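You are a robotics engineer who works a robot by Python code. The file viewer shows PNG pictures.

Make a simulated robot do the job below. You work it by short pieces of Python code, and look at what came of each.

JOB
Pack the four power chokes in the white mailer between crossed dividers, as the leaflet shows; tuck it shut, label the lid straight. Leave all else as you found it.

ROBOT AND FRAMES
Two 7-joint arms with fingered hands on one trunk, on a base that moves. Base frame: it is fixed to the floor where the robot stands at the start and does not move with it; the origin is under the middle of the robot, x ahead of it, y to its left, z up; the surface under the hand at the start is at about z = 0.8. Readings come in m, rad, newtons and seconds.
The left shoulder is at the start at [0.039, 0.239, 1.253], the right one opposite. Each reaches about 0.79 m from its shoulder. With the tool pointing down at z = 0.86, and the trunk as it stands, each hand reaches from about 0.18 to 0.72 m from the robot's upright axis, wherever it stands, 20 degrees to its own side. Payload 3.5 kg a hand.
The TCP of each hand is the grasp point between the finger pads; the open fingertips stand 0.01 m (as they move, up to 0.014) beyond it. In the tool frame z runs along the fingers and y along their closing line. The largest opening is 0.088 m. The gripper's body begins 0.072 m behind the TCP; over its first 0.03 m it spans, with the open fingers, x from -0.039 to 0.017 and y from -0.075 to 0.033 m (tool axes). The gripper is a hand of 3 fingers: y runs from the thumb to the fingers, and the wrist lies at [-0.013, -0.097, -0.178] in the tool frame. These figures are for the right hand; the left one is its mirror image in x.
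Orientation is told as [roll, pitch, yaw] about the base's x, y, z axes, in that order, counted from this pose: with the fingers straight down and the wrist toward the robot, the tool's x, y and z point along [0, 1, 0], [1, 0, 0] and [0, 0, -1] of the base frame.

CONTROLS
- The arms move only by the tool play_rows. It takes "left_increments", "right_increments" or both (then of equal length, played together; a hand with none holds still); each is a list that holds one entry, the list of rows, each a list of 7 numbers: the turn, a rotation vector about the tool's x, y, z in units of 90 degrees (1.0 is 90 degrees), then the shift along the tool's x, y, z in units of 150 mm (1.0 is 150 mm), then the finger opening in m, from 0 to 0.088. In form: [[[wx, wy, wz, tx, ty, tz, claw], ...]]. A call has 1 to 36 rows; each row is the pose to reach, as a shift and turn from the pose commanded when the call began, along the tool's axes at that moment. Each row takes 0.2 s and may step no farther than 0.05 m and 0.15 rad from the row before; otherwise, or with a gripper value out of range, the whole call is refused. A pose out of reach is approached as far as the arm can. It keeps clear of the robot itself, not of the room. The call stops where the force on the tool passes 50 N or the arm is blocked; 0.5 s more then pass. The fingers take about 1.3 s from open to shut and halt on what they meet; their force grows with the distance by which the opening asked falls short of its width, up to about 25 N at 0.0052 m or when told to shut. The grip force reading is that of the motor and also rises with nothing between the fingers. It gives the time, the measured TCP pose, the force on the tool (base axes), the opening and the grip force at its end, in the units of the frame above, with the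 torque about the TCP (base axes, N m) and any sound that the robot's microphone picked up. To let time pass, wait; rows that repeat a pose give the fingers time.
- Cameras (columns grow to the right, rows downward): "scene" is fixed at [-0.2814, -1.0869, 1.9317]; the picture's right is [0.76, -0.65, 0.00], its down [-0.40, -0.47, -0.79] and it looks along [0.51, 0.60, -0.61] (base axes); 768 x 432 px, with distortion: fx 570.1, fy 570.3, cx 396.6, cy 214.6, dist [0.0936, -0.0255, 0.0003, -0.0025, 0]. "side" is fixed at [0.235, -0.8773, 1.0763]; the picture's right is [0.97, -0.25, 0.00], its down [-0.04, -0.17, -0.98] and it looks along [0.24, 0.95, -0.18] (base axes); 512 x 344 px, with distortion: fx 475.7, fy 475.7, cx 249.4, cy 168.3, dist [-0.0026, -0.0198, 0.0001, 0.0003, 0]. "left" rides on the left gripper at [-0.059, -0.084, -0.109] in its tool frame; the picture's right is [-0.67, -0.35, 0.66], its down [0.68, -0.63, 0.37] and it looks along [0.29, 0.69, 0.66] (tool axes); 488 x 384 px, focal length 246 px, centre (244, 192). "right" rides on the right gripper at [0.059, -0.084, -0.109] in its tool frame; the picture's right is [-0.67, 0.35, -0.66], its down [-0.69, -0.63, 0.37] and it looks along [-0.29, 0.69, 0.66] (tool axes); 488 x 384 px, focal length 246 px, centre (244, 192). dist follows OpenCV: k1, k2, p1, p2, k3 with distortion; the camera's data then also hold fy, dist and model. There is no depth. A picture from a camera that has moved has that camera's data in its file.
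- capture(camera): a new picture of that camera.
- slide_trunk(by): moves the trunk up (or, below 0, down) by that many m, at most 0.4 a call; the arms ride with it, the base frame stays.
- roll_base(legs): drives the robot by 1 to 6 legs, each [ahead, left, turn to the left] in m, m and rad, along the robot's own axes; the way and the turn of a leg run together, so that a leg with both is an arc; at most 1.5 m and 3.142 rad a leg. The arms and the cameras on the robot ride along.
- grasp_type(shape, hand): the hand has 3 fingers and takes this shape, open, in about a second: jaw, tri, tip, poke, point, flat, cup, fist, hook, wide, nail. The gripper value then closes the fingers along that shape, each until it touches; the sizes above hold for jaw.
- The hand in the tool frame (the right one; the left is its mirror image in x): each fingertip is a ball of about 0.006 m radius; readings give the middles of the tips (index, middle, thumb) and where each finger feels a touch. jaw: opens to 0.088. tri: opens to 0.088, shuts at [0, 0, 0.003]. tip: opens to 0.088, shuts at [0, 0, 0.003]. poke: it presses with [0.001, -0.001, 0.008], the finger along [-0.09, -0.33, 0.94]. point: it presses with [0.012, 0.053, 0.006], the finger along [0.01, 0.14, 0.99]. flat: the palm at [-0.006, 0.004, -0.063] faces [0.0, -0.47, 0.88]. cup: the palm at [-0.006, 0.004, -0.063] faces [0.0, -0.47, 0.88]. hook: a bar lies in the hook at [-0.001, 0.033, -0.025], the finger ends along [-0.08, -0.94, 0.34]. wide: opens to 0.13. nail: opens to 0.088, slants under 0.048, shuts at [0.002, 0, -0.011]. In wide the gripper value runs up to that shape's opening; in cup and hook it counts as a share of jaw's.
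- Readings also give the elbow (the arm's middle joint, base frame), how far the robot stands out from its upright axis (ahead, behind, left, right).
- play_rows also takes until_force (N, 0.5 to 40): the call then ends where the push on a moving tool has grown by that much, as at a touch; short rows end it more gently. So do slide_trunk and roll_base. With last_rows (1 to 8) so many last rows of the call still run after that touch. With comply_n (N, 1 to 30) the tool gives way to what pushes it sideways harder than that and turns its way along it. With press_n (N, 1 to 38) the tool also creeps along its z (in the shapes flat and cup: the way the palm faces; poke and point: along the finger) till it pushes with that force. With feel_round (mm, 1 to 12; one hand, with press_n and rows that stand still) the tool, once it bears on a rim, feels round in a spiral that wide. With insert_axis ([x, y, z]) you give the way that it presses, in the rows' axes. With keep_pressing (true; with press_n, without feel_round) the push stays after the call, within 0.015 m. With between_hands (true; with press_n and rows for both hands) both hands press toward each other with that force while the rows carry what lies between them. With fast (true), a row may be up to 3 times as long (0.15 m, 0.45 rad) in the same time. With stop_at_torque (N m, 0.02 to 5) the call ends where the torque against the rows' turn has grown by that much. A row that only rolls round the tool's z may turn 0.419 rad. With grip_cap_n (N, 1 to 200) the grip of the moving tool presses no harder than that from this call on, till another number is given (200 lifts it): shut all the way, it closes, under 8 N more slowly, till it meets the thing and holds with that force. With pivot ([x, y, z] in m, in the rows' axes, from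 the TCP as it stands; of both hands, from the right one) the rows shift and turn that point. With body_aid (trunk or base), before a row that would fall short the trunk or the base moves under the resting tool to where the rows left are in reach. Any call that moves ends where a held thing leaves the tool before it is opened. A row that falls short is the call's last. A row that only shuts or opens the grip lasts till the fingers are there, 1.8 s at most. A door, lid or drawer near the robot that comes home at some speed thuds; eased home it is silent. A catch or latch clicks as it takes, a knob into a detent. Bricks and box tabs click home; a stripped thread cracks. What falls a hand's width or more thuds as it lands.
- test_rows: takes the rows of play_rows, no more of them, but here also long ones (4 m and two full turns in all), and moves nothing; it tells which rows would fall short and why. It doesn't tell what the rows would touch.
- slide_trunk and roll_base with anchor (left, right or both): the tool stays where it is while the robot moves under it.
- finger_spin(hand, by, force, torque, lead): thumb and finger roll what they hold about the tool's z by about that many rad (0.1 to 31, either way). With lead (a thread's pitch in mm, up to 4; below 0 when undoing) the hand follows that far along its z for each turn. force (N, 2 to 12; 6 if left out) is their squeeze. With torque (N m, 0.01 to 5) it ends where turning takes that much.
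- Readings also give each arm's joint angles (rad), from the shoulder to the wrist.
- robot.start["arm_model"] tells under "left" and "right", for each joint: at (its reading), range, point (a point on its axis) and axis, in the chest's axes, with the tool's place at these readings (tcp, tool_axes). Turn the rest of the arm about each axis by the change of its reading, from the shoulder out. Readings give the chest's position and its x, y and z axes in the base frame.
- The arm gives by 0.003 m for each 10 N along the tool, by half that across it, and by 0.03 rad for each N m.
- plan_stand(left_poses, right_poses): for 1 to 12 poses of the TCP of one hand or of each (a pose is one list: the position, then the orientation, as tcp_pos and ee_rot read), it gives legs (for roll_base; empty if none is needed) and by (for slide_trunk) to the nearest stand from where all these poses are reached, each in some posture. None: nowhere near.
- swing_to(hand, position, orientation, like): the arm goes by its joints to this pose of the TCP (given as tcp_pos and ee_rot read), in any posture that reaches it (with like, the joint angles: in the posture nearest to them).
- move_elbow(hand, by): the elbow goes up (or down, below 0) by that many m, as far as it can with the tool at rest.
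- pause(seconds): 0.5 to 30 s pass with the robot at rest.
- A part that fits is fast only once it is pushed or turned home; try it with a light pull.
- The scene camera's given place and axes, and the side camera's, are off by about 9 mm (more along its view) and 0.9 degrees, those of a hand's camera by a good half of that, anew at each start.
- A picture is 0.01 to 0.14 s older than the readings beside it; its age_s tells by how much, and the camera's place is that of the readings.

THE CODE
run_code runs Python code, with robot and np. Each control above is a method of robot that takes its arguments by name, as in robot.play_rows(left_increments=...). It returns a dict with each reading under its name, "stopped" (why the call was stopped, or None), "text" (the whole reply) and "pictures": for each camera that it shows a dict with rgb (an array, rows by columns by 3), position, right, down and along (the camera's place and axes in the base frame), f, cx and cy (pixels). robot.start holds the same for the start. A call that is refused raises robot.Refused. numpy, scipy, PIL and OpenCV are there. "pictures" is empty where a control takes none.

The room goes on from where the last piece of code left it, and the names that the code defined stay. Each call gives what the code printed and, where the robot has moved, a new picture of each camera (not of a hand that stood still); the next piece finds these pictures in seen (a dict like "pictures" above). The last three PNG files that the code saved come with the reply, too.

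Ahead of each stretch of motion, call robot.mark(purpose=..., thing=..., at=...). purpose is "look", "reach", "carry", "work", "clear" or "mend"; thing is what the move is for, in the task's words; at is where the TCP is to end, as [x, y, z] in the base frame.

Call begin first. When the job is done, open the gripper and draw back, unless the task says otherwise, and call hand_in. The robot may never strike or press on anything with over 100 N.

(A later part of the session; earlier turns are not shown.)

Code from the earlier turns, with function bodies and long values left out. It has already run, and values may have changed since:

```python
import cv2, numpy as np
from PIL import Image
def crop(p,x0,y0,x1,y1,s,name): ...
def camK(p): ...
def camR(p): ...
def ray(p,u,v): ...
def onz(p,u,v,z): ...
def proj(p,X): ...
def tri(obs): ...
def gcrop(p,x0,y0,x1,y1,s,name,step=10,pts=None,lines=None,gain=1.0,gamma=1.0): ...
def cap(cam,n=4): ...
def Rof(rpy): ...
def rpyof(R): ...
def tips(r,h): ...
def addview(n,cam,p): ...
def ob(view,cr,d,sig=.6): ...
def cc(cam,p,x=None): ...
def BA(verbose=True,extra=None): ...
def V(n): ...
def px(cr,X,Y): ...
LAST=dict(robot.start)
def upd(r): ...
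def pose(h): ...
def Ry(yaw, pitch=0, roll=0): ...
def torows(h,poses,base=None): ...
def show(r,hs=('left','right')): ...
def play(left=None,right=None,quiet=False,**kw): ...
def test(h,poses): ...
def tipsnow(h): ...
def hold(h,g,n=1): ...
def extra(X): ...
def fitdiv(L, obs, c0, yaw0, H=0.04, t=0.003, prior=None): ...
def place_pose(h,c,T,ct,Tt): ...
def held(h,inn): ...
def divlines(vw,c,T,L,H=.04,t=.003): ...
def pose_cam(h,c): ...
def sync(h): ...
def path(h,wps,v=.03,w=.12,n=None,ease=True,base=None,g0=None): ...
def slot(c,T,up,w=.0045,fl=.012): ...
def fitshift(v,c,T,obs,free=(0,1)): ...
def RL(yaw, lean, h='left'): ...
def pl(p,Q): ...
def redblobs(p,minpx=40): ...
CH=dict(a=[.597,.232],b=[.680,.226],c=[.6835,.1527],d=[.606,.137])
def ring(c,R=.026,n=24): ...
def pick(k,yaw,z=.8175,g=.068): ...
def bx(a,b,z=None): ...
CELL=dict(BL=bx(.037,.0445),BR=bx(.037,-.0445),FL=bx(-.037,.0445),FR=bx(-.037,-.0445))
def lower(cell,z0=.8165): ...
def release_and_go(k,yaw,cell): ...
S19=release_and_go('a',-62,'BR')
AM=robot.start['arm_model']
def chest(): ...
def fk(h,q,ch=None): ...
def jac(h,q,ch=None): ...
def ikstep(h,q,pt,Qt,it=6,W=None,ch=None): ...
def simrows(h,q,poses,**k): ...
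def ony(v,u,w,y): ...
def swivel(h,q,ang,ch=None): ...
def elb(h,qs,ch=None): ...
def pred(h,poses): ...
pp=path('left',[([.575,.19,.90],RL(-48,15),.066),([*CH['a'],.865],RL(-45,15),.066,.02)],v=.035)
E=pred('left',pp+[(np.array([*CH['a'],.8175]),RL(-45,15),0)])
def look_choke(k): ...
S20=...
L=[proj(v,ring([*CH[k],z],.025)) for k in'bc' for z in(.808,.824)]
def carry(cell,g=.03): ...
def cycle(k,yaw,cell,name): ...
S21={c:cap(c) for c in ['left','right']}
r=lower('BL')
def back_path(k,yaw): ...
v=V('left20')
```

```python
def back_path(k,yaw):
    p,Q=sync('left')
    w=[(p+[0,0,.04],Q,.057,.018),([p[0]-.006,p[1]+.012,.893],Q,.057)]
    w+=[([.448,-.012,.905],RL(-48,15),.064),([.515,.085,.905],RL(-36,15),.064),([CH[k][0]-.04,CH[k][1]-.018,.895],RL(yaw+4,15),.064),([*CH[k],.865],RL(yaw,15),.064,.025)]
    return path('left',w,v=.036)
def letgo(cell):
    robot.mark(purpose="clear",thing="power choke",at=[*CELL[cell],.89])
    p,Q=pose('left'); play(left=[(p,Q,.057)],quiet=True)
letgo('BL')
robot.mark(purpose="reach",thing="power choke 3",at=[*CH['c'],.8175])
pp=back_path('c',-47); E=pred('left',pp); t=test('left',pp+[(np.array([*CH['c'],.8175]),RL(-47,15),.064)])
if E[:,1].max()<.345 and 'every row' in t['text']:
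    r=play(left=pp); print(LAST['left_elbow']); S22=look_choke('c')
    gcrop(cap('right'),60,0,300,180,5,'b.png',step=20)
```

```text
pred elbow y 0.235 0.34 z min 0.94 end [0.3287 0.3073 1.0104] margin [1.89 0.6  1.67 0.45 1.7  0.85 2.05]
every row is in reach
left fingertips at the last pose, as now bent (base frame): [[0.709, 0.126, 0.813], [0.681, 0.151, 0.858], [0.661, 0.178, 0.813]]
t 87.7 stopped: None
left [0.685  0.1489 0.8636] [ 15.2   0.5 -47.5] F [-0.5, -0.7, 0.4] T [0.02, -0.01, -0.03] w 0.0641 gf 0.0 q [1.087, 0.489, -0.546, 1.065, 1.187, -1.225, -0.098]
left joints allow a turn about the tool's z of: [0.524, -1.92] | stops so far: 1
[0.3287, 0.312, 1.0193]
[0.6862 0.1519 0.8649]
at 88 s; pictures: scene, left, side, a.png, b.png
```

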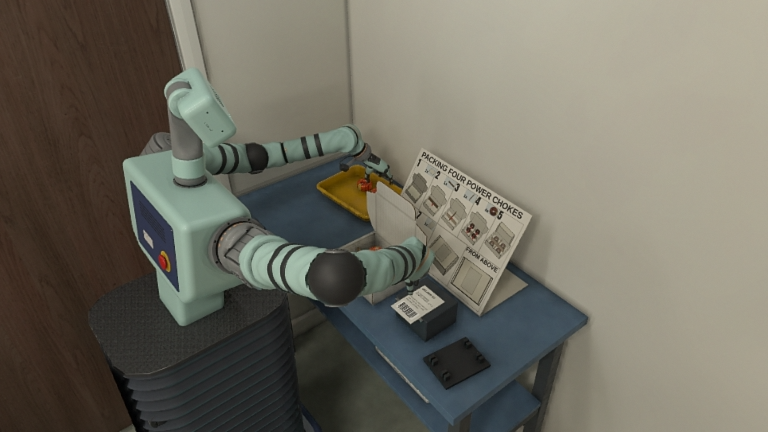

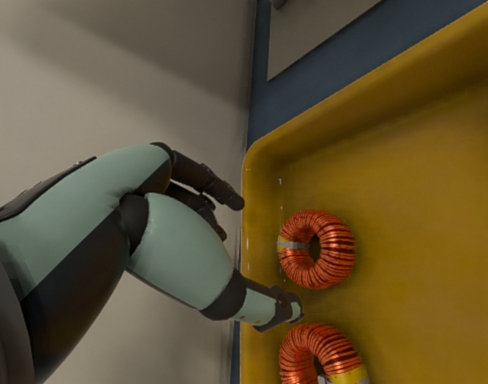

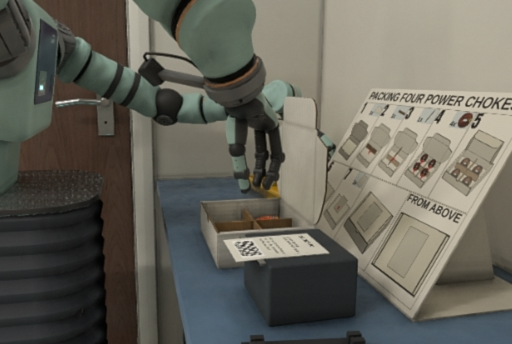

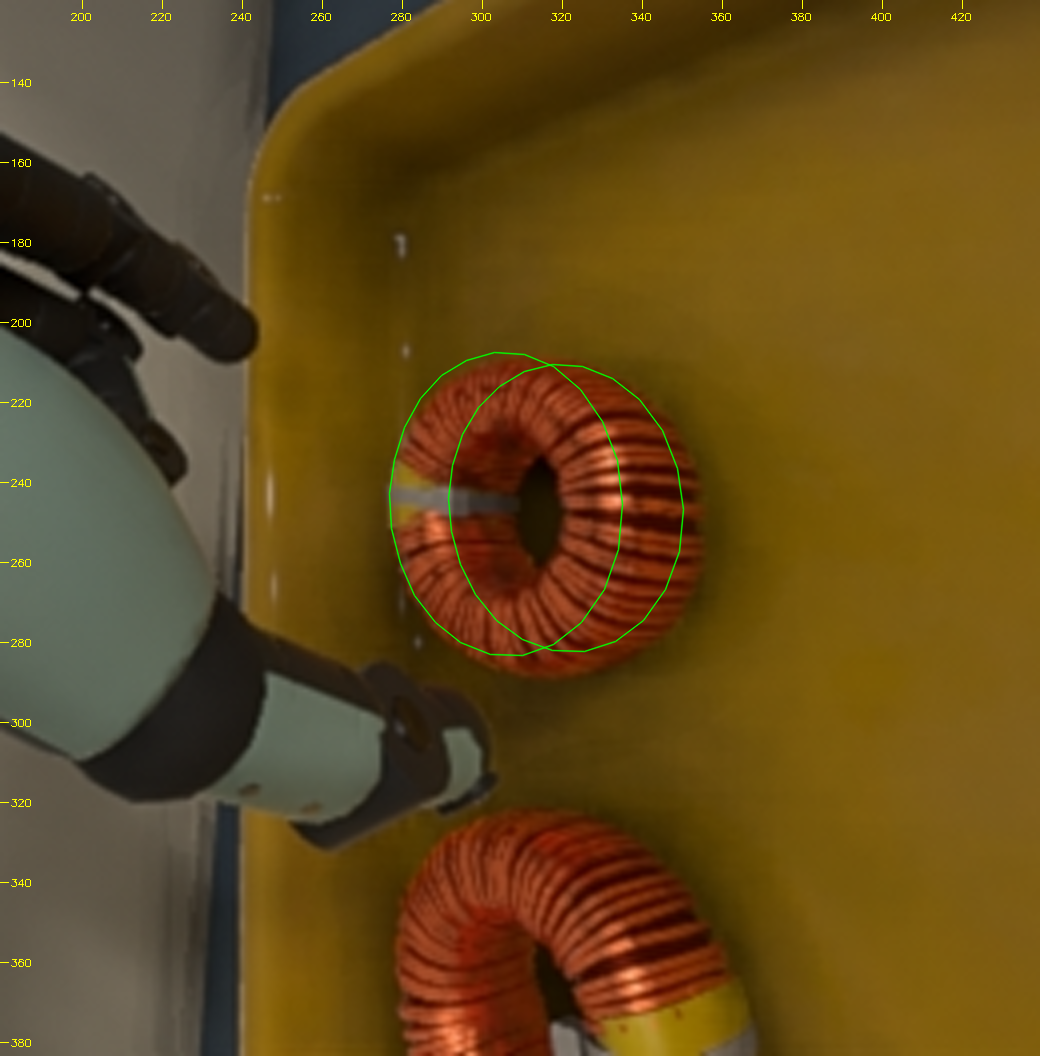

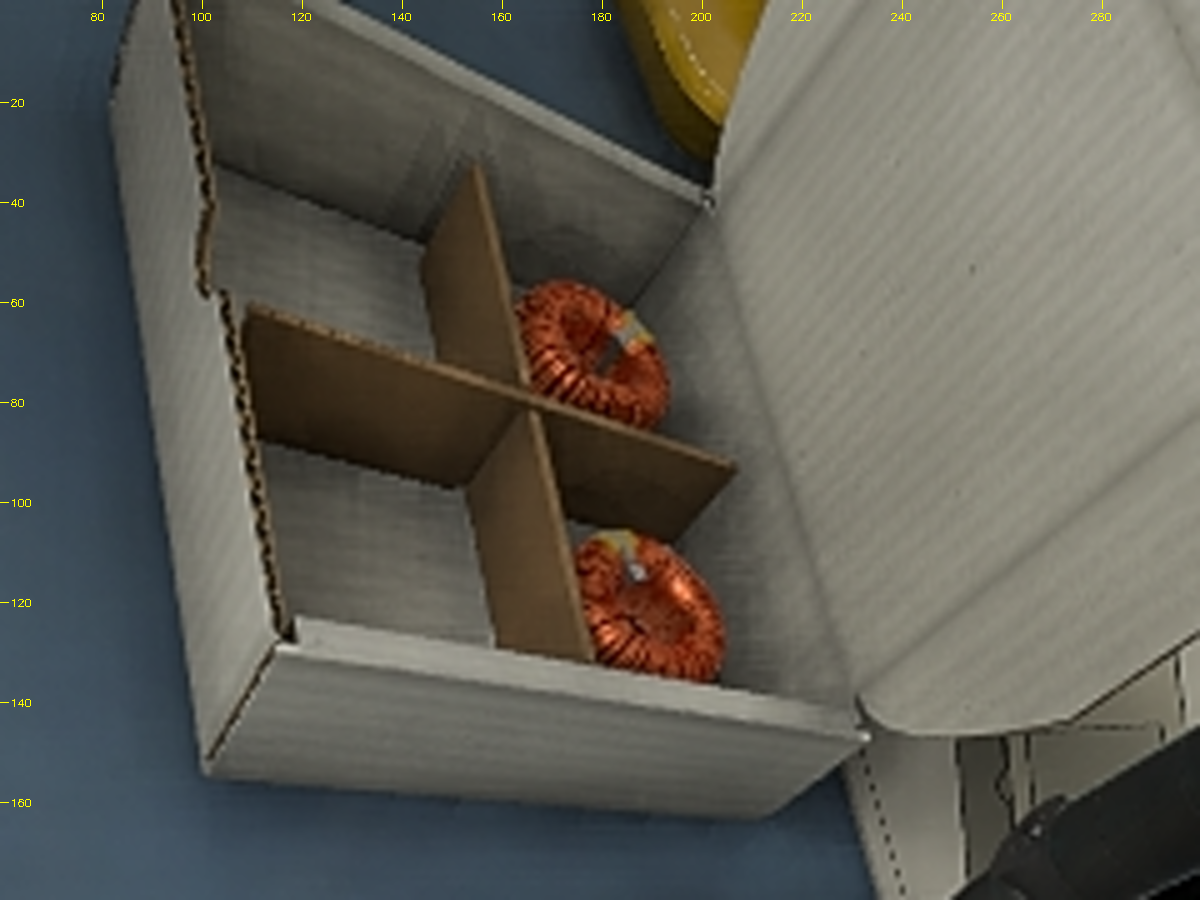

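```python
CH['c']=[.682,.1525]
def carry(cell,g=.03):
    p,Q=sync('left'); c=CELL[cell]
    w=[(p+[0,0,.048],Q,g,.02),([.53,.10,.903],RL(-37,15),g),([.44,-.015,.905],RL(-50,15),g)]
    if cell[1]=='R': w+=[([c[0]+.005,c[1]+.035,.897],RL(-59,15),g)]
    w+=[([*c,.875],RL(-60,15),g,.02)]
    return path('left',w,v=.034)
ok=cycle('c',-47,'FR','power choke 3')
S23={c:cap(c) for c in ['left','right']}
gcrop(S23['left'],120,60,488,384,3,'a.png',step=20)
gcrop(S23['right'],60,0,300,180,5,'b.png',step=20)
```

```text
t 90.3 stopped: None
left [0.6816 0.1503 0.8158] [ 15.2  -0.1 -46.9] F [-0.3, -0.4, 0.6] T [0.02, -0.05, -0.02] w 0.0693 gf 0.1 q [1.028, 0.454, -0.564, 1.012, 1.119, -1.098, -0.161]
left joints allow a turn about the tool's z of: [0.524, -1.92] | stops so far: 1
t 91.6 stopped: None
left [0.6816 0.1504 0.8157] [ 15.2  -0.1 -46.9] F [-0.7, 1.1, 0.6] T [-0.04, -0.02, 0.0] w 0.0444 gf 15.1 q [1.028, 0.454, -0.564, 1.012, 1.119, -1.096, -0.161]
left_mean force: [0.18, 0.1, -0.14] | left_touch: [[-0.0004, 0.0256, 0.0025], -, [-0.0002, -0.0258, 0.0029]] | right_mean force: [-0.05, 0.06, 0.06] | left joints allow a turn about the tool's z of: [0.524, -1.92] | stops so far: 1
[[0.0006, 0.0291, 0.0031], [0.0081, -0.0025, -0.0452], [-0.0003, -0.0298, 0.0018]]
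pred elbow y 0.166 0.356 z min 0.952 end [0.2996 0.1656 0.9662] margin [1.89 0.4  1.55 0.45 1.69 0.89 2.02]
t 96.1 stopped: None
left [ 0.4039 -0.1768  0.8745] [ 14.9   0.  -60.2] F [-0.5, -1.1, -1.4] T [0.0, -0.01, 0.01] w 0.0438 gf 15.1 q [1.138, 0.044, -1.086, 1.665, 0.935, -1.703, 0.965]
left_touch: [[0.0001, 0.0254, 0.0039], -, [0.0015, -0.0261, 0.0033]] | left joints allow a turn about the tool's z of: [1.745, -0.698] | stops so far: 1
[0.3133, 0.1696, 0.9891]
at 96 s; pictures: scene, left, side, a.png, b.png
```

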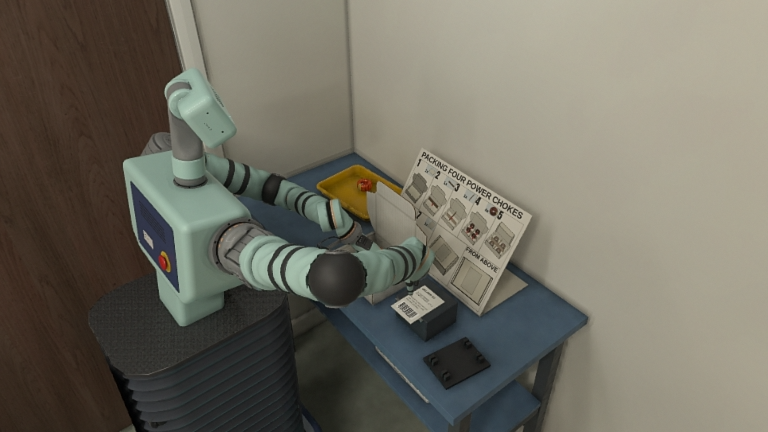

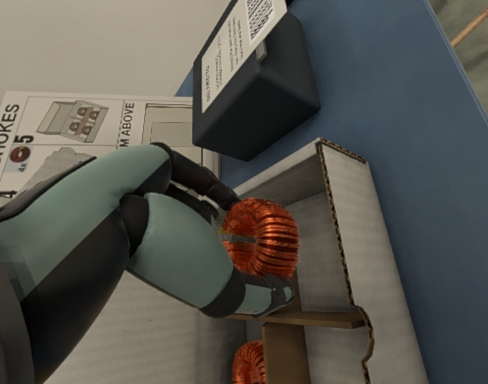

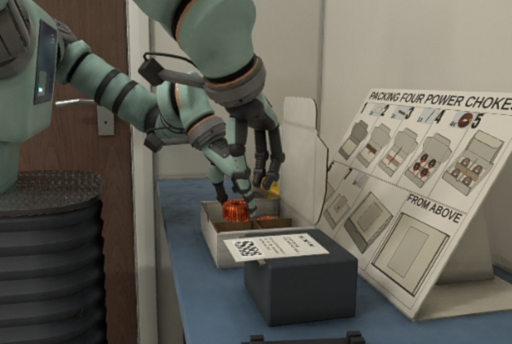

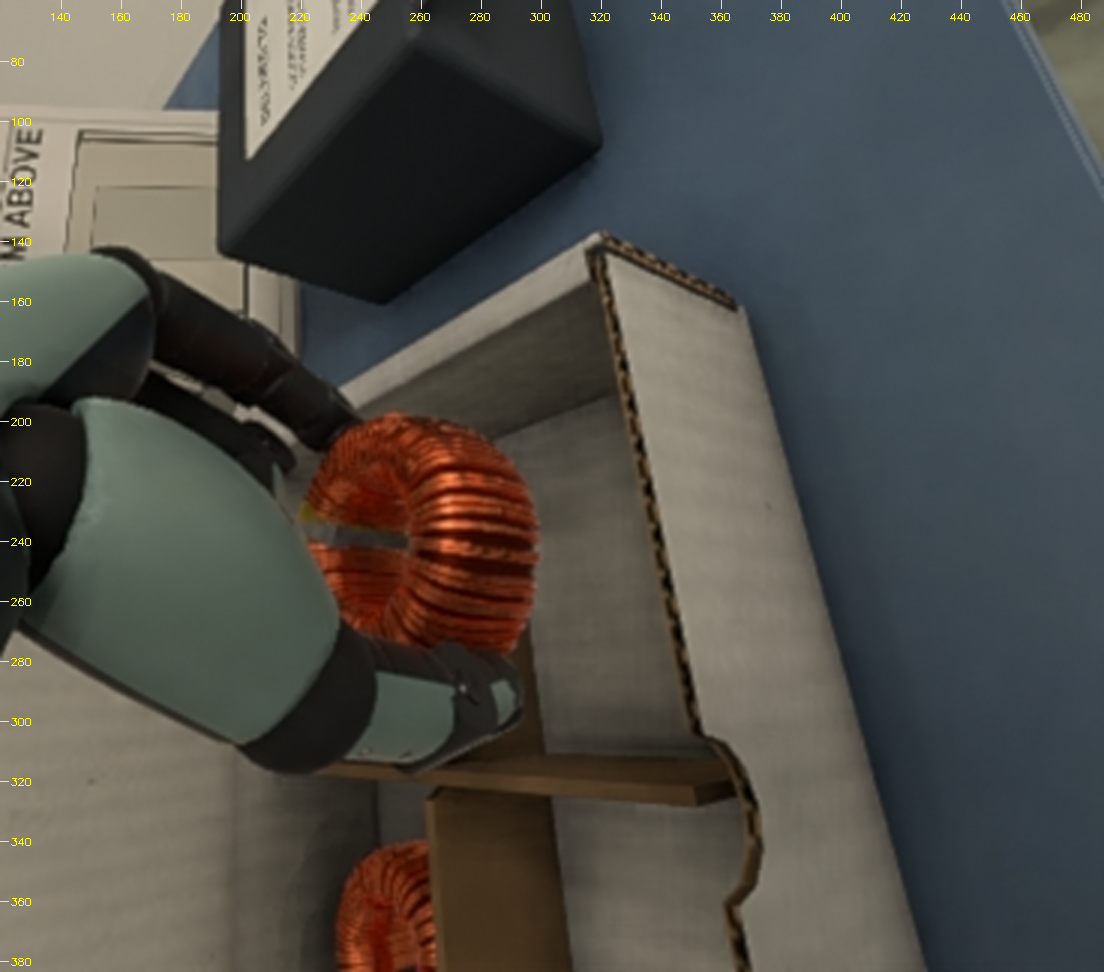

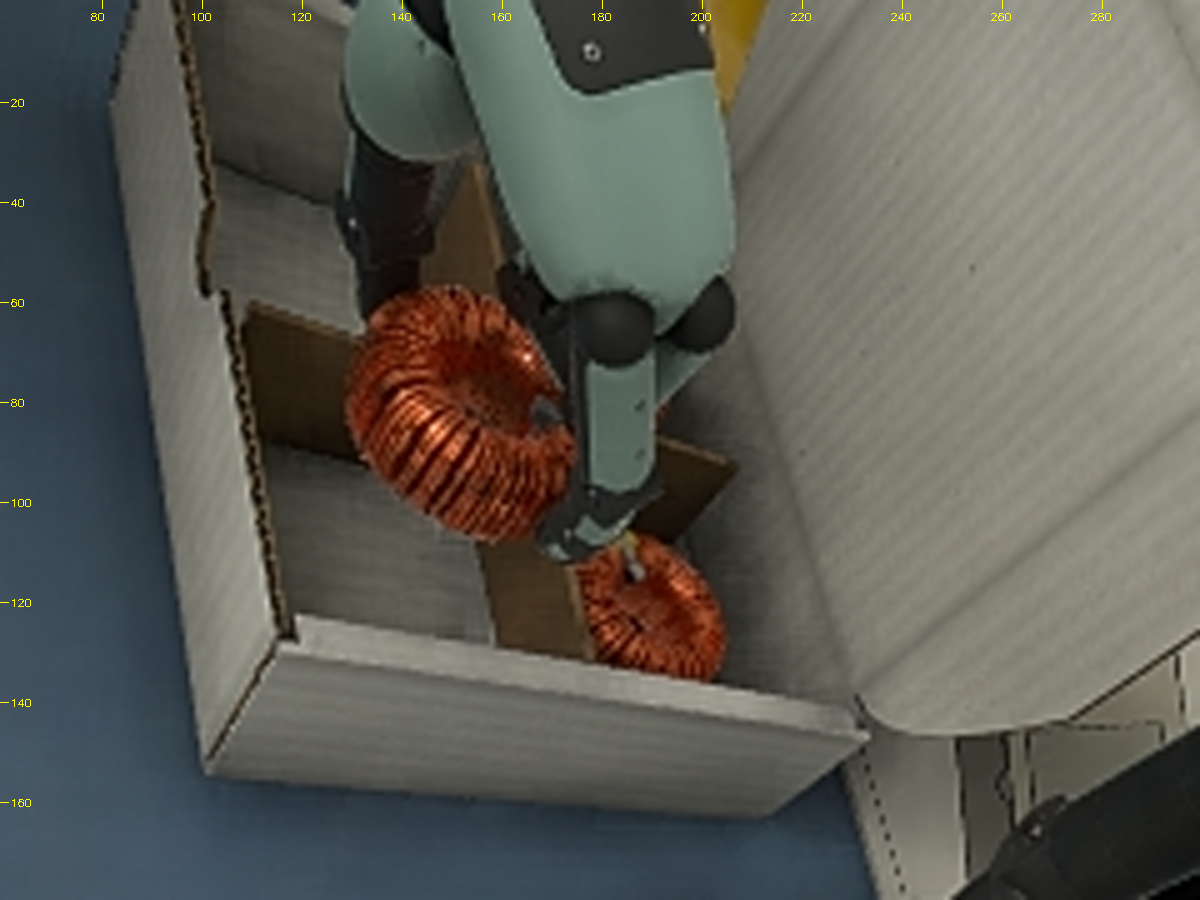

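```python
CELL['FR']=bx(-.035,-.0445); CELL['FL']=bx(-.035,.0435)
r=lower('FR'); p,Q=sync('left'); print(p,LAST['left_elbow'])
if p[2]<.822:
    letgo('FR')
    robot.mark(purpose="reach",thing="power choke 4",at=[*CH['b'],.8175])
    p,Q=sync('left')
    pp=path('left',[(p+[0,0,.045],Q,.057,.018),([p[0]+.005,p[1]+.02,.895],Q,.057),([.448,-.012,.905],RL(-48,15),.064)],v=.036); pred('left',pp)
    r=play(left=pp); print(LAST['left_elbow'])
    sync('left')
    def to_b(): return path('left',[([.515,.085,.905],RL(-36,15),.064),([CH['b'][0]-.04,CH['b'][1]-.018,.895],RL(-43,15),.064),([*CH['b'],.865],RL(-47,15),.064,.025)],v=.036)
    pred('left',to_b())
gcrop(cap('right'),60,0,300,180,5,'b.png',step=20)
```

```text
t 99.9 stopped: stopped in row 17 (left hand): the force on the tool changed by as much as was asked; the commanded pose now lies on the row's line, as far along as the tool got
left [ 0.4062 -0.1765  0.8168] [ 14.9  -0.1 -60.2] F [-0.5, 0.1, -0.4] T [0.02, 0.02, 0.01] w 0.0438 gf 15.3 q [1.065, 0.045, -1.173, 1.567, 0.789, -1.515, 0.901]
left_touch: [[0.0003, 0.0261, 0.0036], -, [0.0, -0.0256, 0.0034]] | left joints allow a turn about the tool's z of: [1.571, -0.698] | stops so far: 1 | stopped in row 17 (left hand): the force on the tool changed by as much as was asked; the commanded pose now lies on the row's line, as far along as the tool got
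[ 0.4069 -0.1751  0.8173] [0.3021, 0.1763, 0.9657]
pred elbow y 0.174 0.302 z min 0.967 end [0.31   0.3021 0.9789] margin [1.83 0.44 1.4  0.48 1.76 0.97 1.95]
t 103.6 stopped: None
left [ 0.4496 -0.0132  0.9033] [ 15.   0. -48.] F [0.8, 0.6, -0.9] T [0.0, 0.02, -0.01] w 0.065 gf 0.1 q [1.023, 0.469, -0.922, 2.042, 1.11, -1.864, 1.077]
left joints allow a turn about the tool's z of: [5.061, -1.396] | stops so far: 1
[0.3139, 0.3074, 0.9875]
pred elbow y 0.311 0.4 z min 0.988 end [0.3177 0.3662 1.0306] margin [1.91 0.88 1.65 0.48 1.49 1.01 1.93]
at 104 s; pictures: scene, left, side, b.png
```

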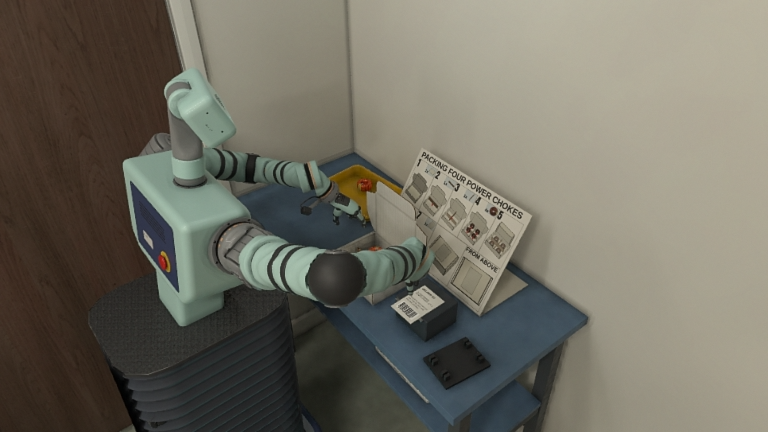

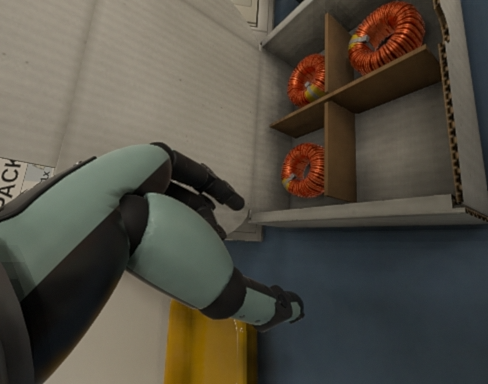

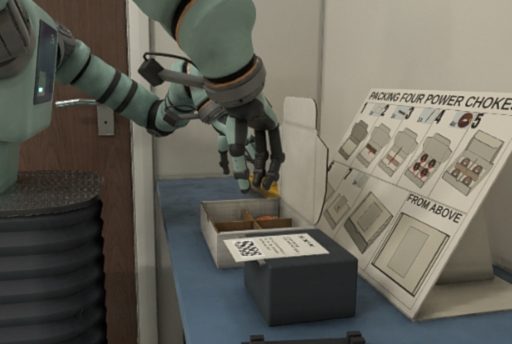

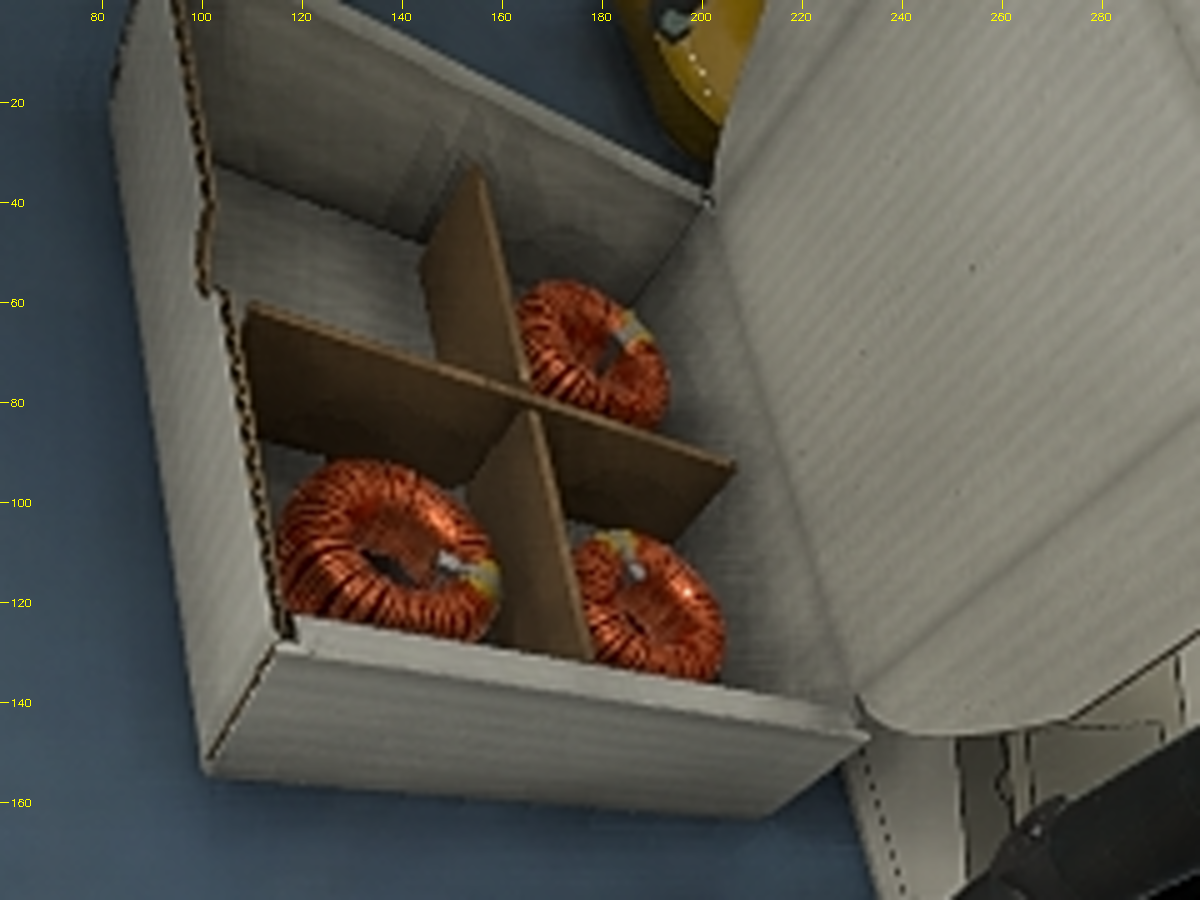

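```python
r=upd(robot.move_elbow(hand='left',by=-.075)); print(r['stopped'],LAST['left_elbow'])
sync('left'); pp=to_b(); E=pred('left',pp); t=test('left',pp+[(np.array([*CH['b'],.8175]),RL(-47,15),.064)])
if E[:,1].max()<.345 and 'every row' in t['text']:
    r=play(left=pp); print(LAST['left_elbow']); S24=look_choke('b')
```

```text
None [0.2548, 0.2445, 0.9108]
pred elbow y 0.25 0.346 z min 0.912 end [0.3117 0.3298 0.992 ] margin [1.89 0.58 1.95 0.5  1.69 0.77 2.2 ]
every row is in reach
left fingertips at the last pose, as now bent (base frame): [[0.705, 0.198, 0.815], [0.675, 0.226, 0.859], [0.653, 0.254, 0.815]]
at 105 s; pictures: scene, side
```

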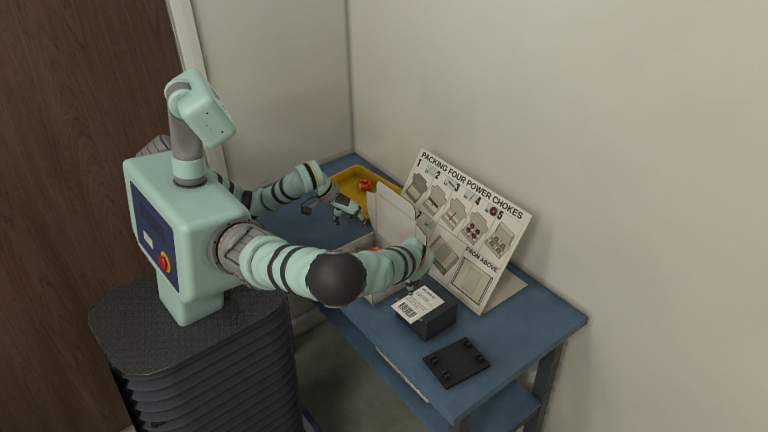

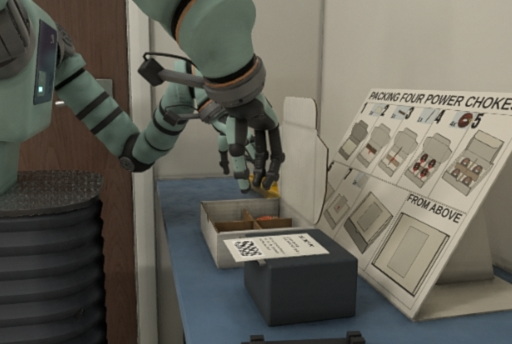

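```python
pp=path('left',[([.515,.08,.905],RL(-32,15),.064),([CH['b'][0]-.04,CH['b'][1]-.025,.895],RL(-40,15),.064),([*CH['b'],.865],RL(-46,15),.064,.025)],v=.036); E=pred('left',pp)
r=play(left=pp); print(LAST['left_elbow']); S24=look_choke('b')
```

```text
pred elbow y 0.249 0.341 z min 0.912 end [0.3114 0.3317 0.9928] margin [1.9  0.58 1.95 0.5  1.69 0.76 2.18]
t 107.4 stopped: None
left [0.6787 0.2255 0.8664] [ 15.   -0.1 -45.7] F [0.3, -0.3, 0.2] T [0.0, -0.01, 0.01] w 0.065 gf 0.0 q [0.962, 0.52, -0.284, 1.133, 1.182, -1.349, -0.223]
left joints allow a turn about the tool's z of: [0.698, -2.269] | stops so far: 1
[0.3069, 0.3359, 0.9918]
[0.6787 0.2264 0.8664]
at 107 s; pictures: scene, left, side, a.png
```

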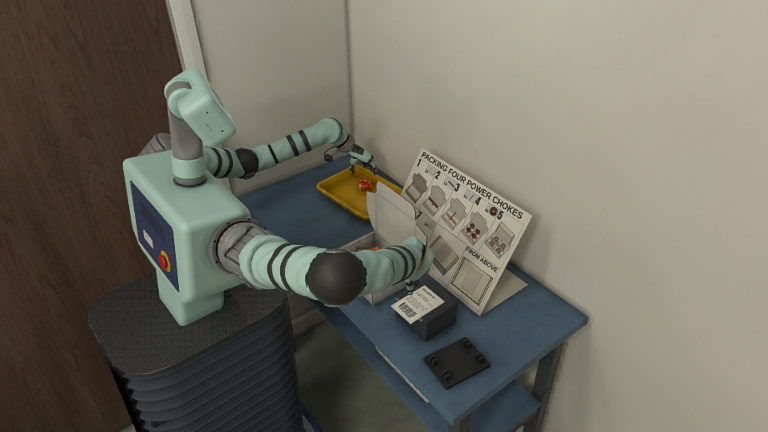

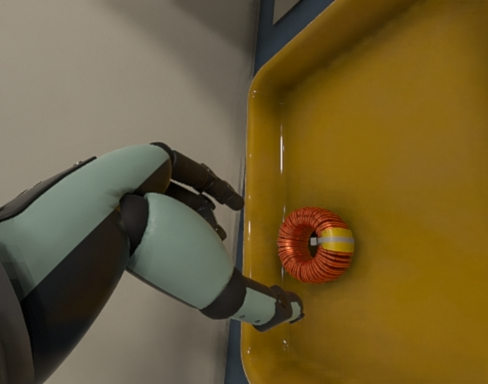

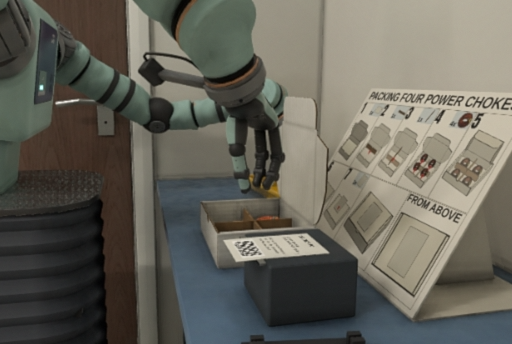

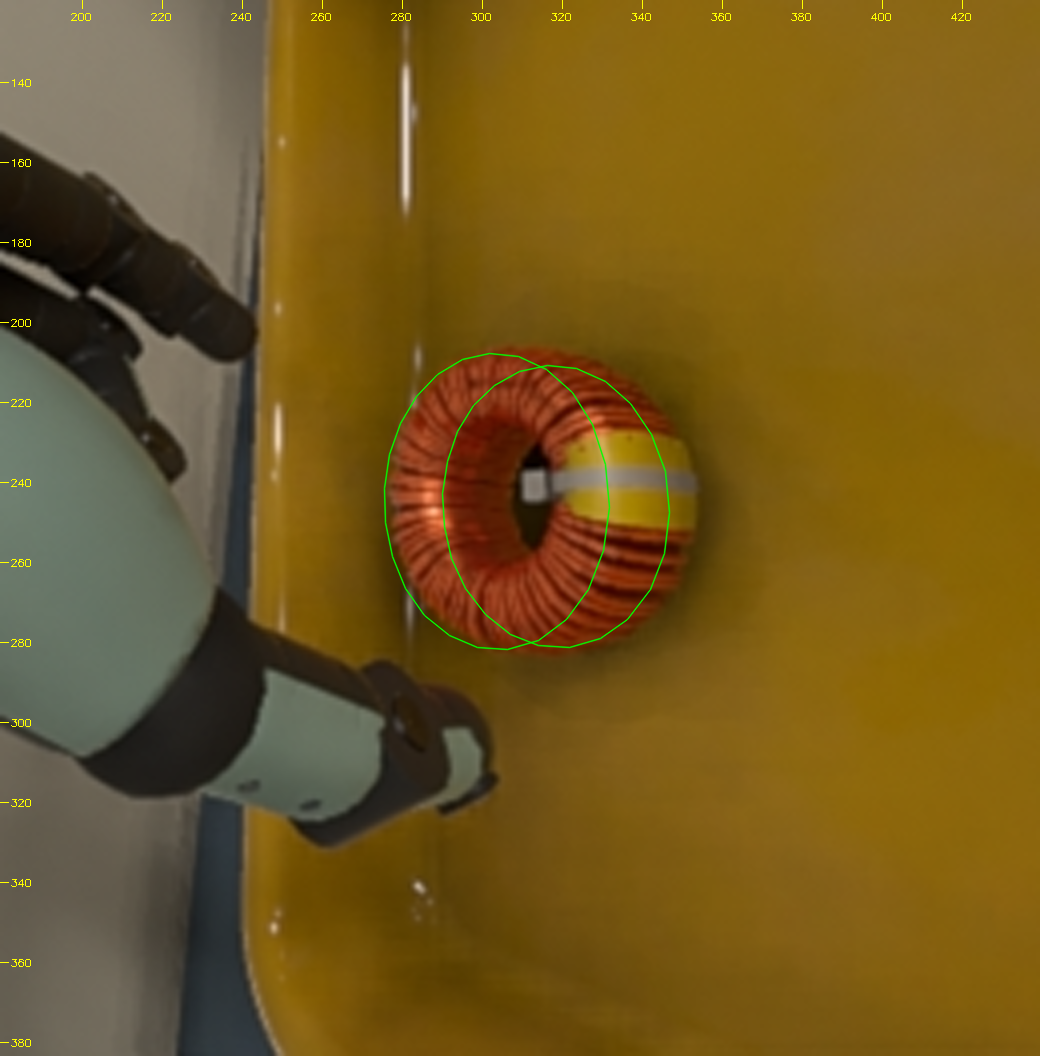

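```python
CH['b']=[.678,.2243]
def carry(cell,g=.03):
    p,Q=sync('left'); c=CELL[cell]
    w=[(p+[0,0,.048],Q,g,.02),([.60,.15,.895],RL(-34,15),g),([.52,.075,.903],RL(-30,15),g),([.435,-.02,.903],RL(-48,15),g),([*c,.875],RL(-60,15),g,.02)]
    return path('left',w,v=.034)
_pick=pick
def pick(k,yaw,z=.8175,g=.064): return _pick(k,yaw,z,g)
ok=cycle('b',-46,'FL','power choke 4'); print(ok)
S25={c:cap(c) for c in ['left','right']}
gcrop(S25['left'],120,60,488,384,3,'a.png',step=20)
gcrop(S25['right'],60,0,300,180,5,'b.png',step=20)
```

```text
t 109.8 stopped: None
left [0.6777 0.2224 0.8167] [ 15.   -0.1 -46.2] F [-0.8, 0.6, 0.3] T [0.03, -0.01, -0.01] w 0.065 gf 0.0 q [0.93, 0.476, -0.305, 1.03, 1.133, -1.206, -0.342]
left joints allow a turn about the tool's z of: [0.524, -2.094] | stops so far: 1
t 111.1 stopped: None
left [0.6778 0.2223 0.8166] [ 15.   -0.1 -46.2] F [-0.6, -0.5, 0.0] T [0.04, 0.06, 0.0] w 0.0442 gf 15.4 q [0.93, 0.476, -0.305, 1.03, 1.133, -1.206, -0.342]
left_mean force: [0.03, -0.24, 0.11] | left_touch: [[0.0004, 0.0239, 0.0036], -, [0.0, -0.027, 0.0028]] | right_mean force: [-0.12, 0.16, -0.04] | left joints allow a turn about the tool's z of: [0.524, -2.094] | stops so far: 1
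[[0.0014, 0.0276, 0.0028], [0.0081, -0.0032, -0.0455], [0.0, -0.031, 0.0032]]
pred elbow y 0.223 0.337 z min 0.91 end [0.2595 0.2228 0.9139] margin [1.91 0.52 1.73 0.47 1.69 0.73 2.11]
t 115.5 stopped: None
left [ 0.4074 -0.0885  0.8732] [ 15.3   0.3 -60. ] F [0.5, 0.2, -2.4] T [-0.01, -0.02, 0.0] w 0.0437 gf 15.3 q [0.895, 0.202, -0.93, 1.943, 0.949, -1.841, 0.826]
left_touch: [[0.0004, 0.0251, 0.0033], -, [0.002, -0.0272, 0.0025]] | left joints allow a turn about the tool's z of: [4.887, -1.047] | stops so far: 1
[0.2836, 0.2392, 0.9399]
True
at 115 s; pictures: scene, left, side, a.png, b.png
```

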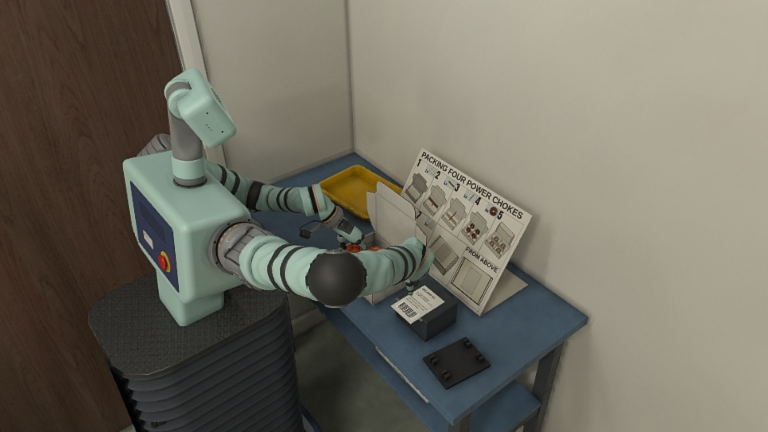

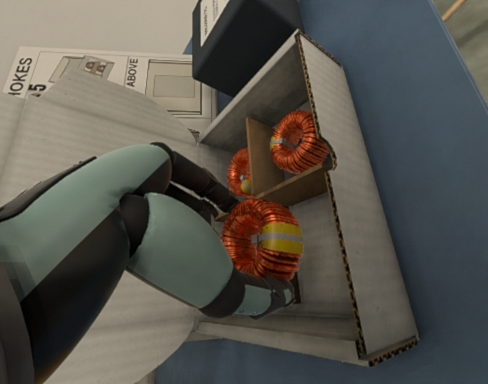

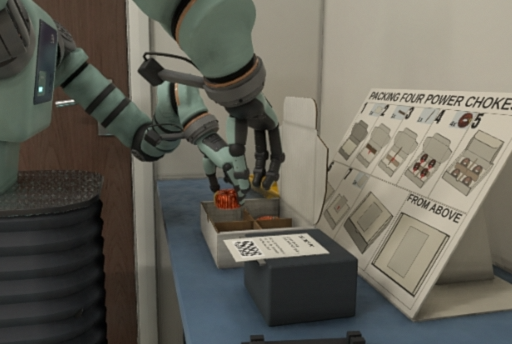

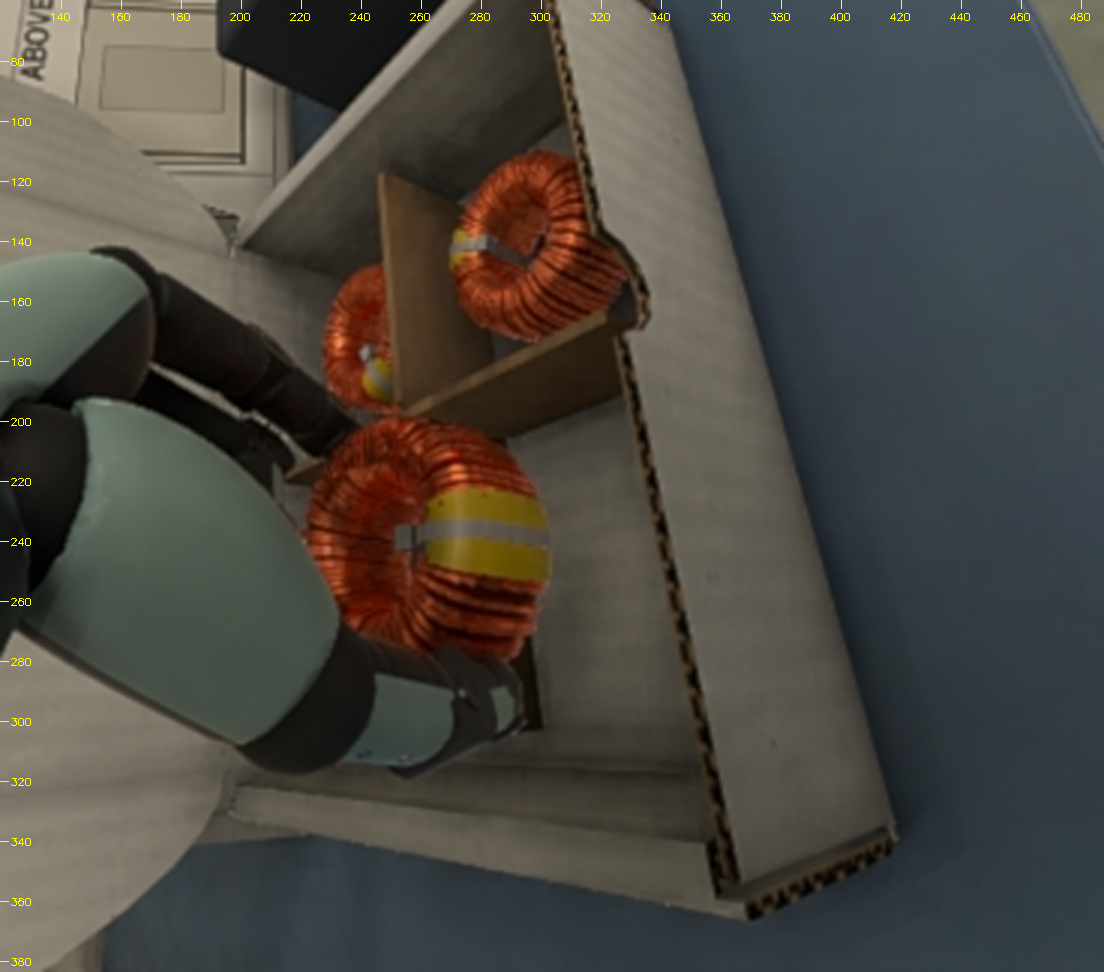

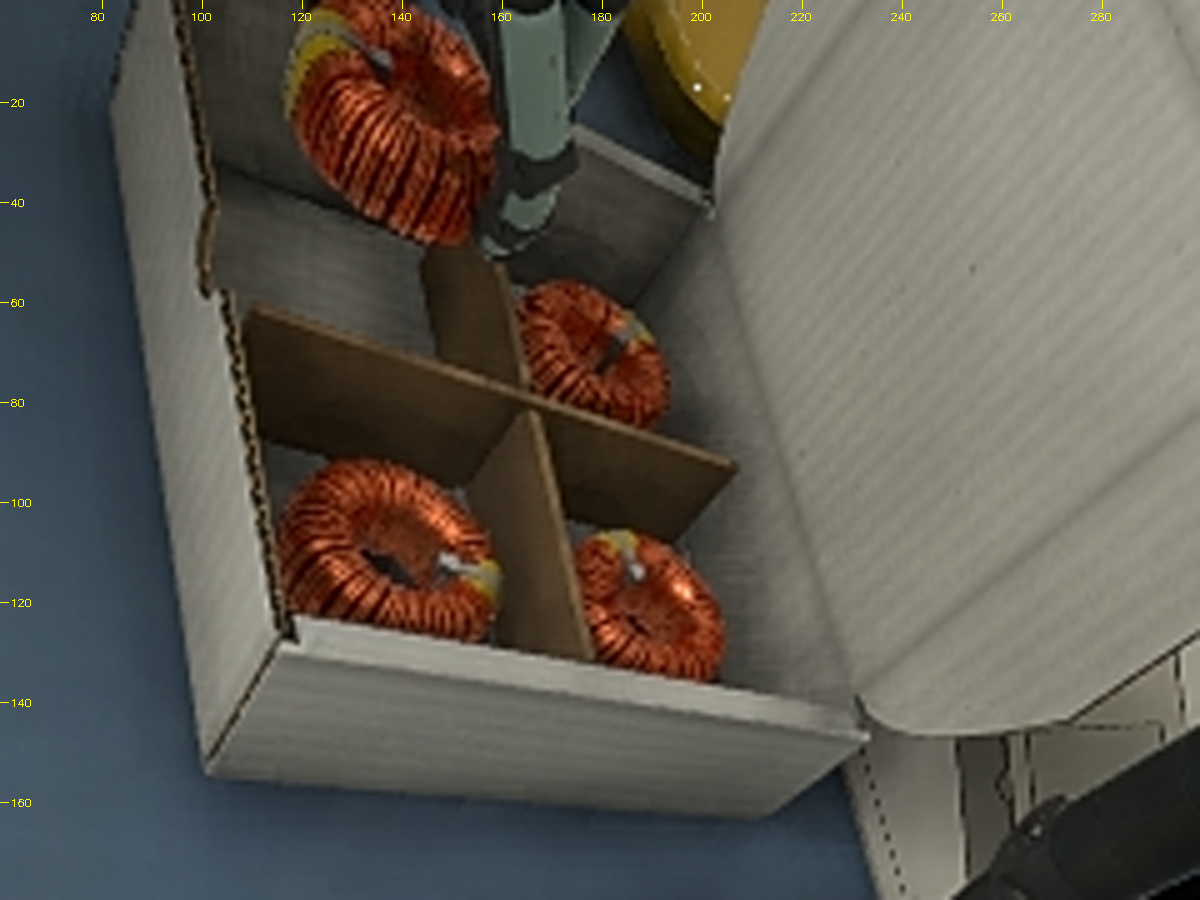

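```python
r=lower('FL'); p,Q=sync('left'); print(p,LAST['left_elbow'])
if p[2]<.822: letgo('FL')
S26={c:cap(c) for c in ['left','right']}
gcrop(S26['right'],60,0,400,200,4,'b.png',step=20)
# unroll the lid's plane from several views
def lidplane(v,name=None,x=.5165):
    ys=np.arange(.02,-.28,-.0004); zs=np.arange(1.07,.83,-.0004); Y,Z=np.meshgrid(ys,zs)
    X=x+(Y+.1312)*np.tan(np.radians(1.25))
    uv=proj(v,np.stack([X,Y,Z],-1).reshape(-1,3)).reshape(*Y.shape,2).astype(np.float32)
    im=cv2.remap(v['rgb'],uv[...,0],uv[...,1],cv2.INTER_CUBIC).copy()
    for y in np.arange(0,-.28,-.02): c=int((.02-y)/.0004); cv2.line(im,(c,0),(c,8),(255,255,0)); cv2.putText(im,'%.2f'%y,(c-15,20),0,.35,(255,255,0))
    for z in np.arange(.84,1.07,.02): c=int((1.07-z)/.0004); cv2.line(im,(0,c),(8,c),(255,255,0)); cv2.putText(im,'%.2f'%z,(10,c+4),0,.35,(255,255,0))
    return im
ims=[lidplane(V(n)) for n in('right10','scene1','left0')]+[lidplane(cc('left',S19['left']))]
Image.fromarray(np.vstack([np.hstack(ims[:2]),np.hstack(ims[2:])])).save('a.png')
```

```text
t 119.2 stopped: stopped in row 16 (left hand): the force on the tool changed by as much as was asked; the commanded pose now lies on the row's line, as far along as the tool got
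left [ 0.4079 -0.0874  0.8165] [ 15.   -0.3 -60.1] F [0.6, -0.9, -1.3] T [-0.03, 0.0, 0.0] w 0.0431 gf 14.9 q [0.817, 0.23, -1.011, 1.864, 0.782, -1.62, 0.737]
left_touch: [[0.0008, 0.025, 0.0032], -, [0.001, -0.0273, 0.0036]] | left joints allow a turn about the tool's z of: [2.967, -0.873] | stops so far: 1 | stopped in row 16 (left hand): the force on the tool changed by as much as was asked; the commanded pose now lies on the row's line, as far along as the tool got
[ 0.408  -0.0873  0.8189] [0.2648, 0.2516, 0.9182]
at 120 s; pictures: scene, left, side, b.png, a.png
```

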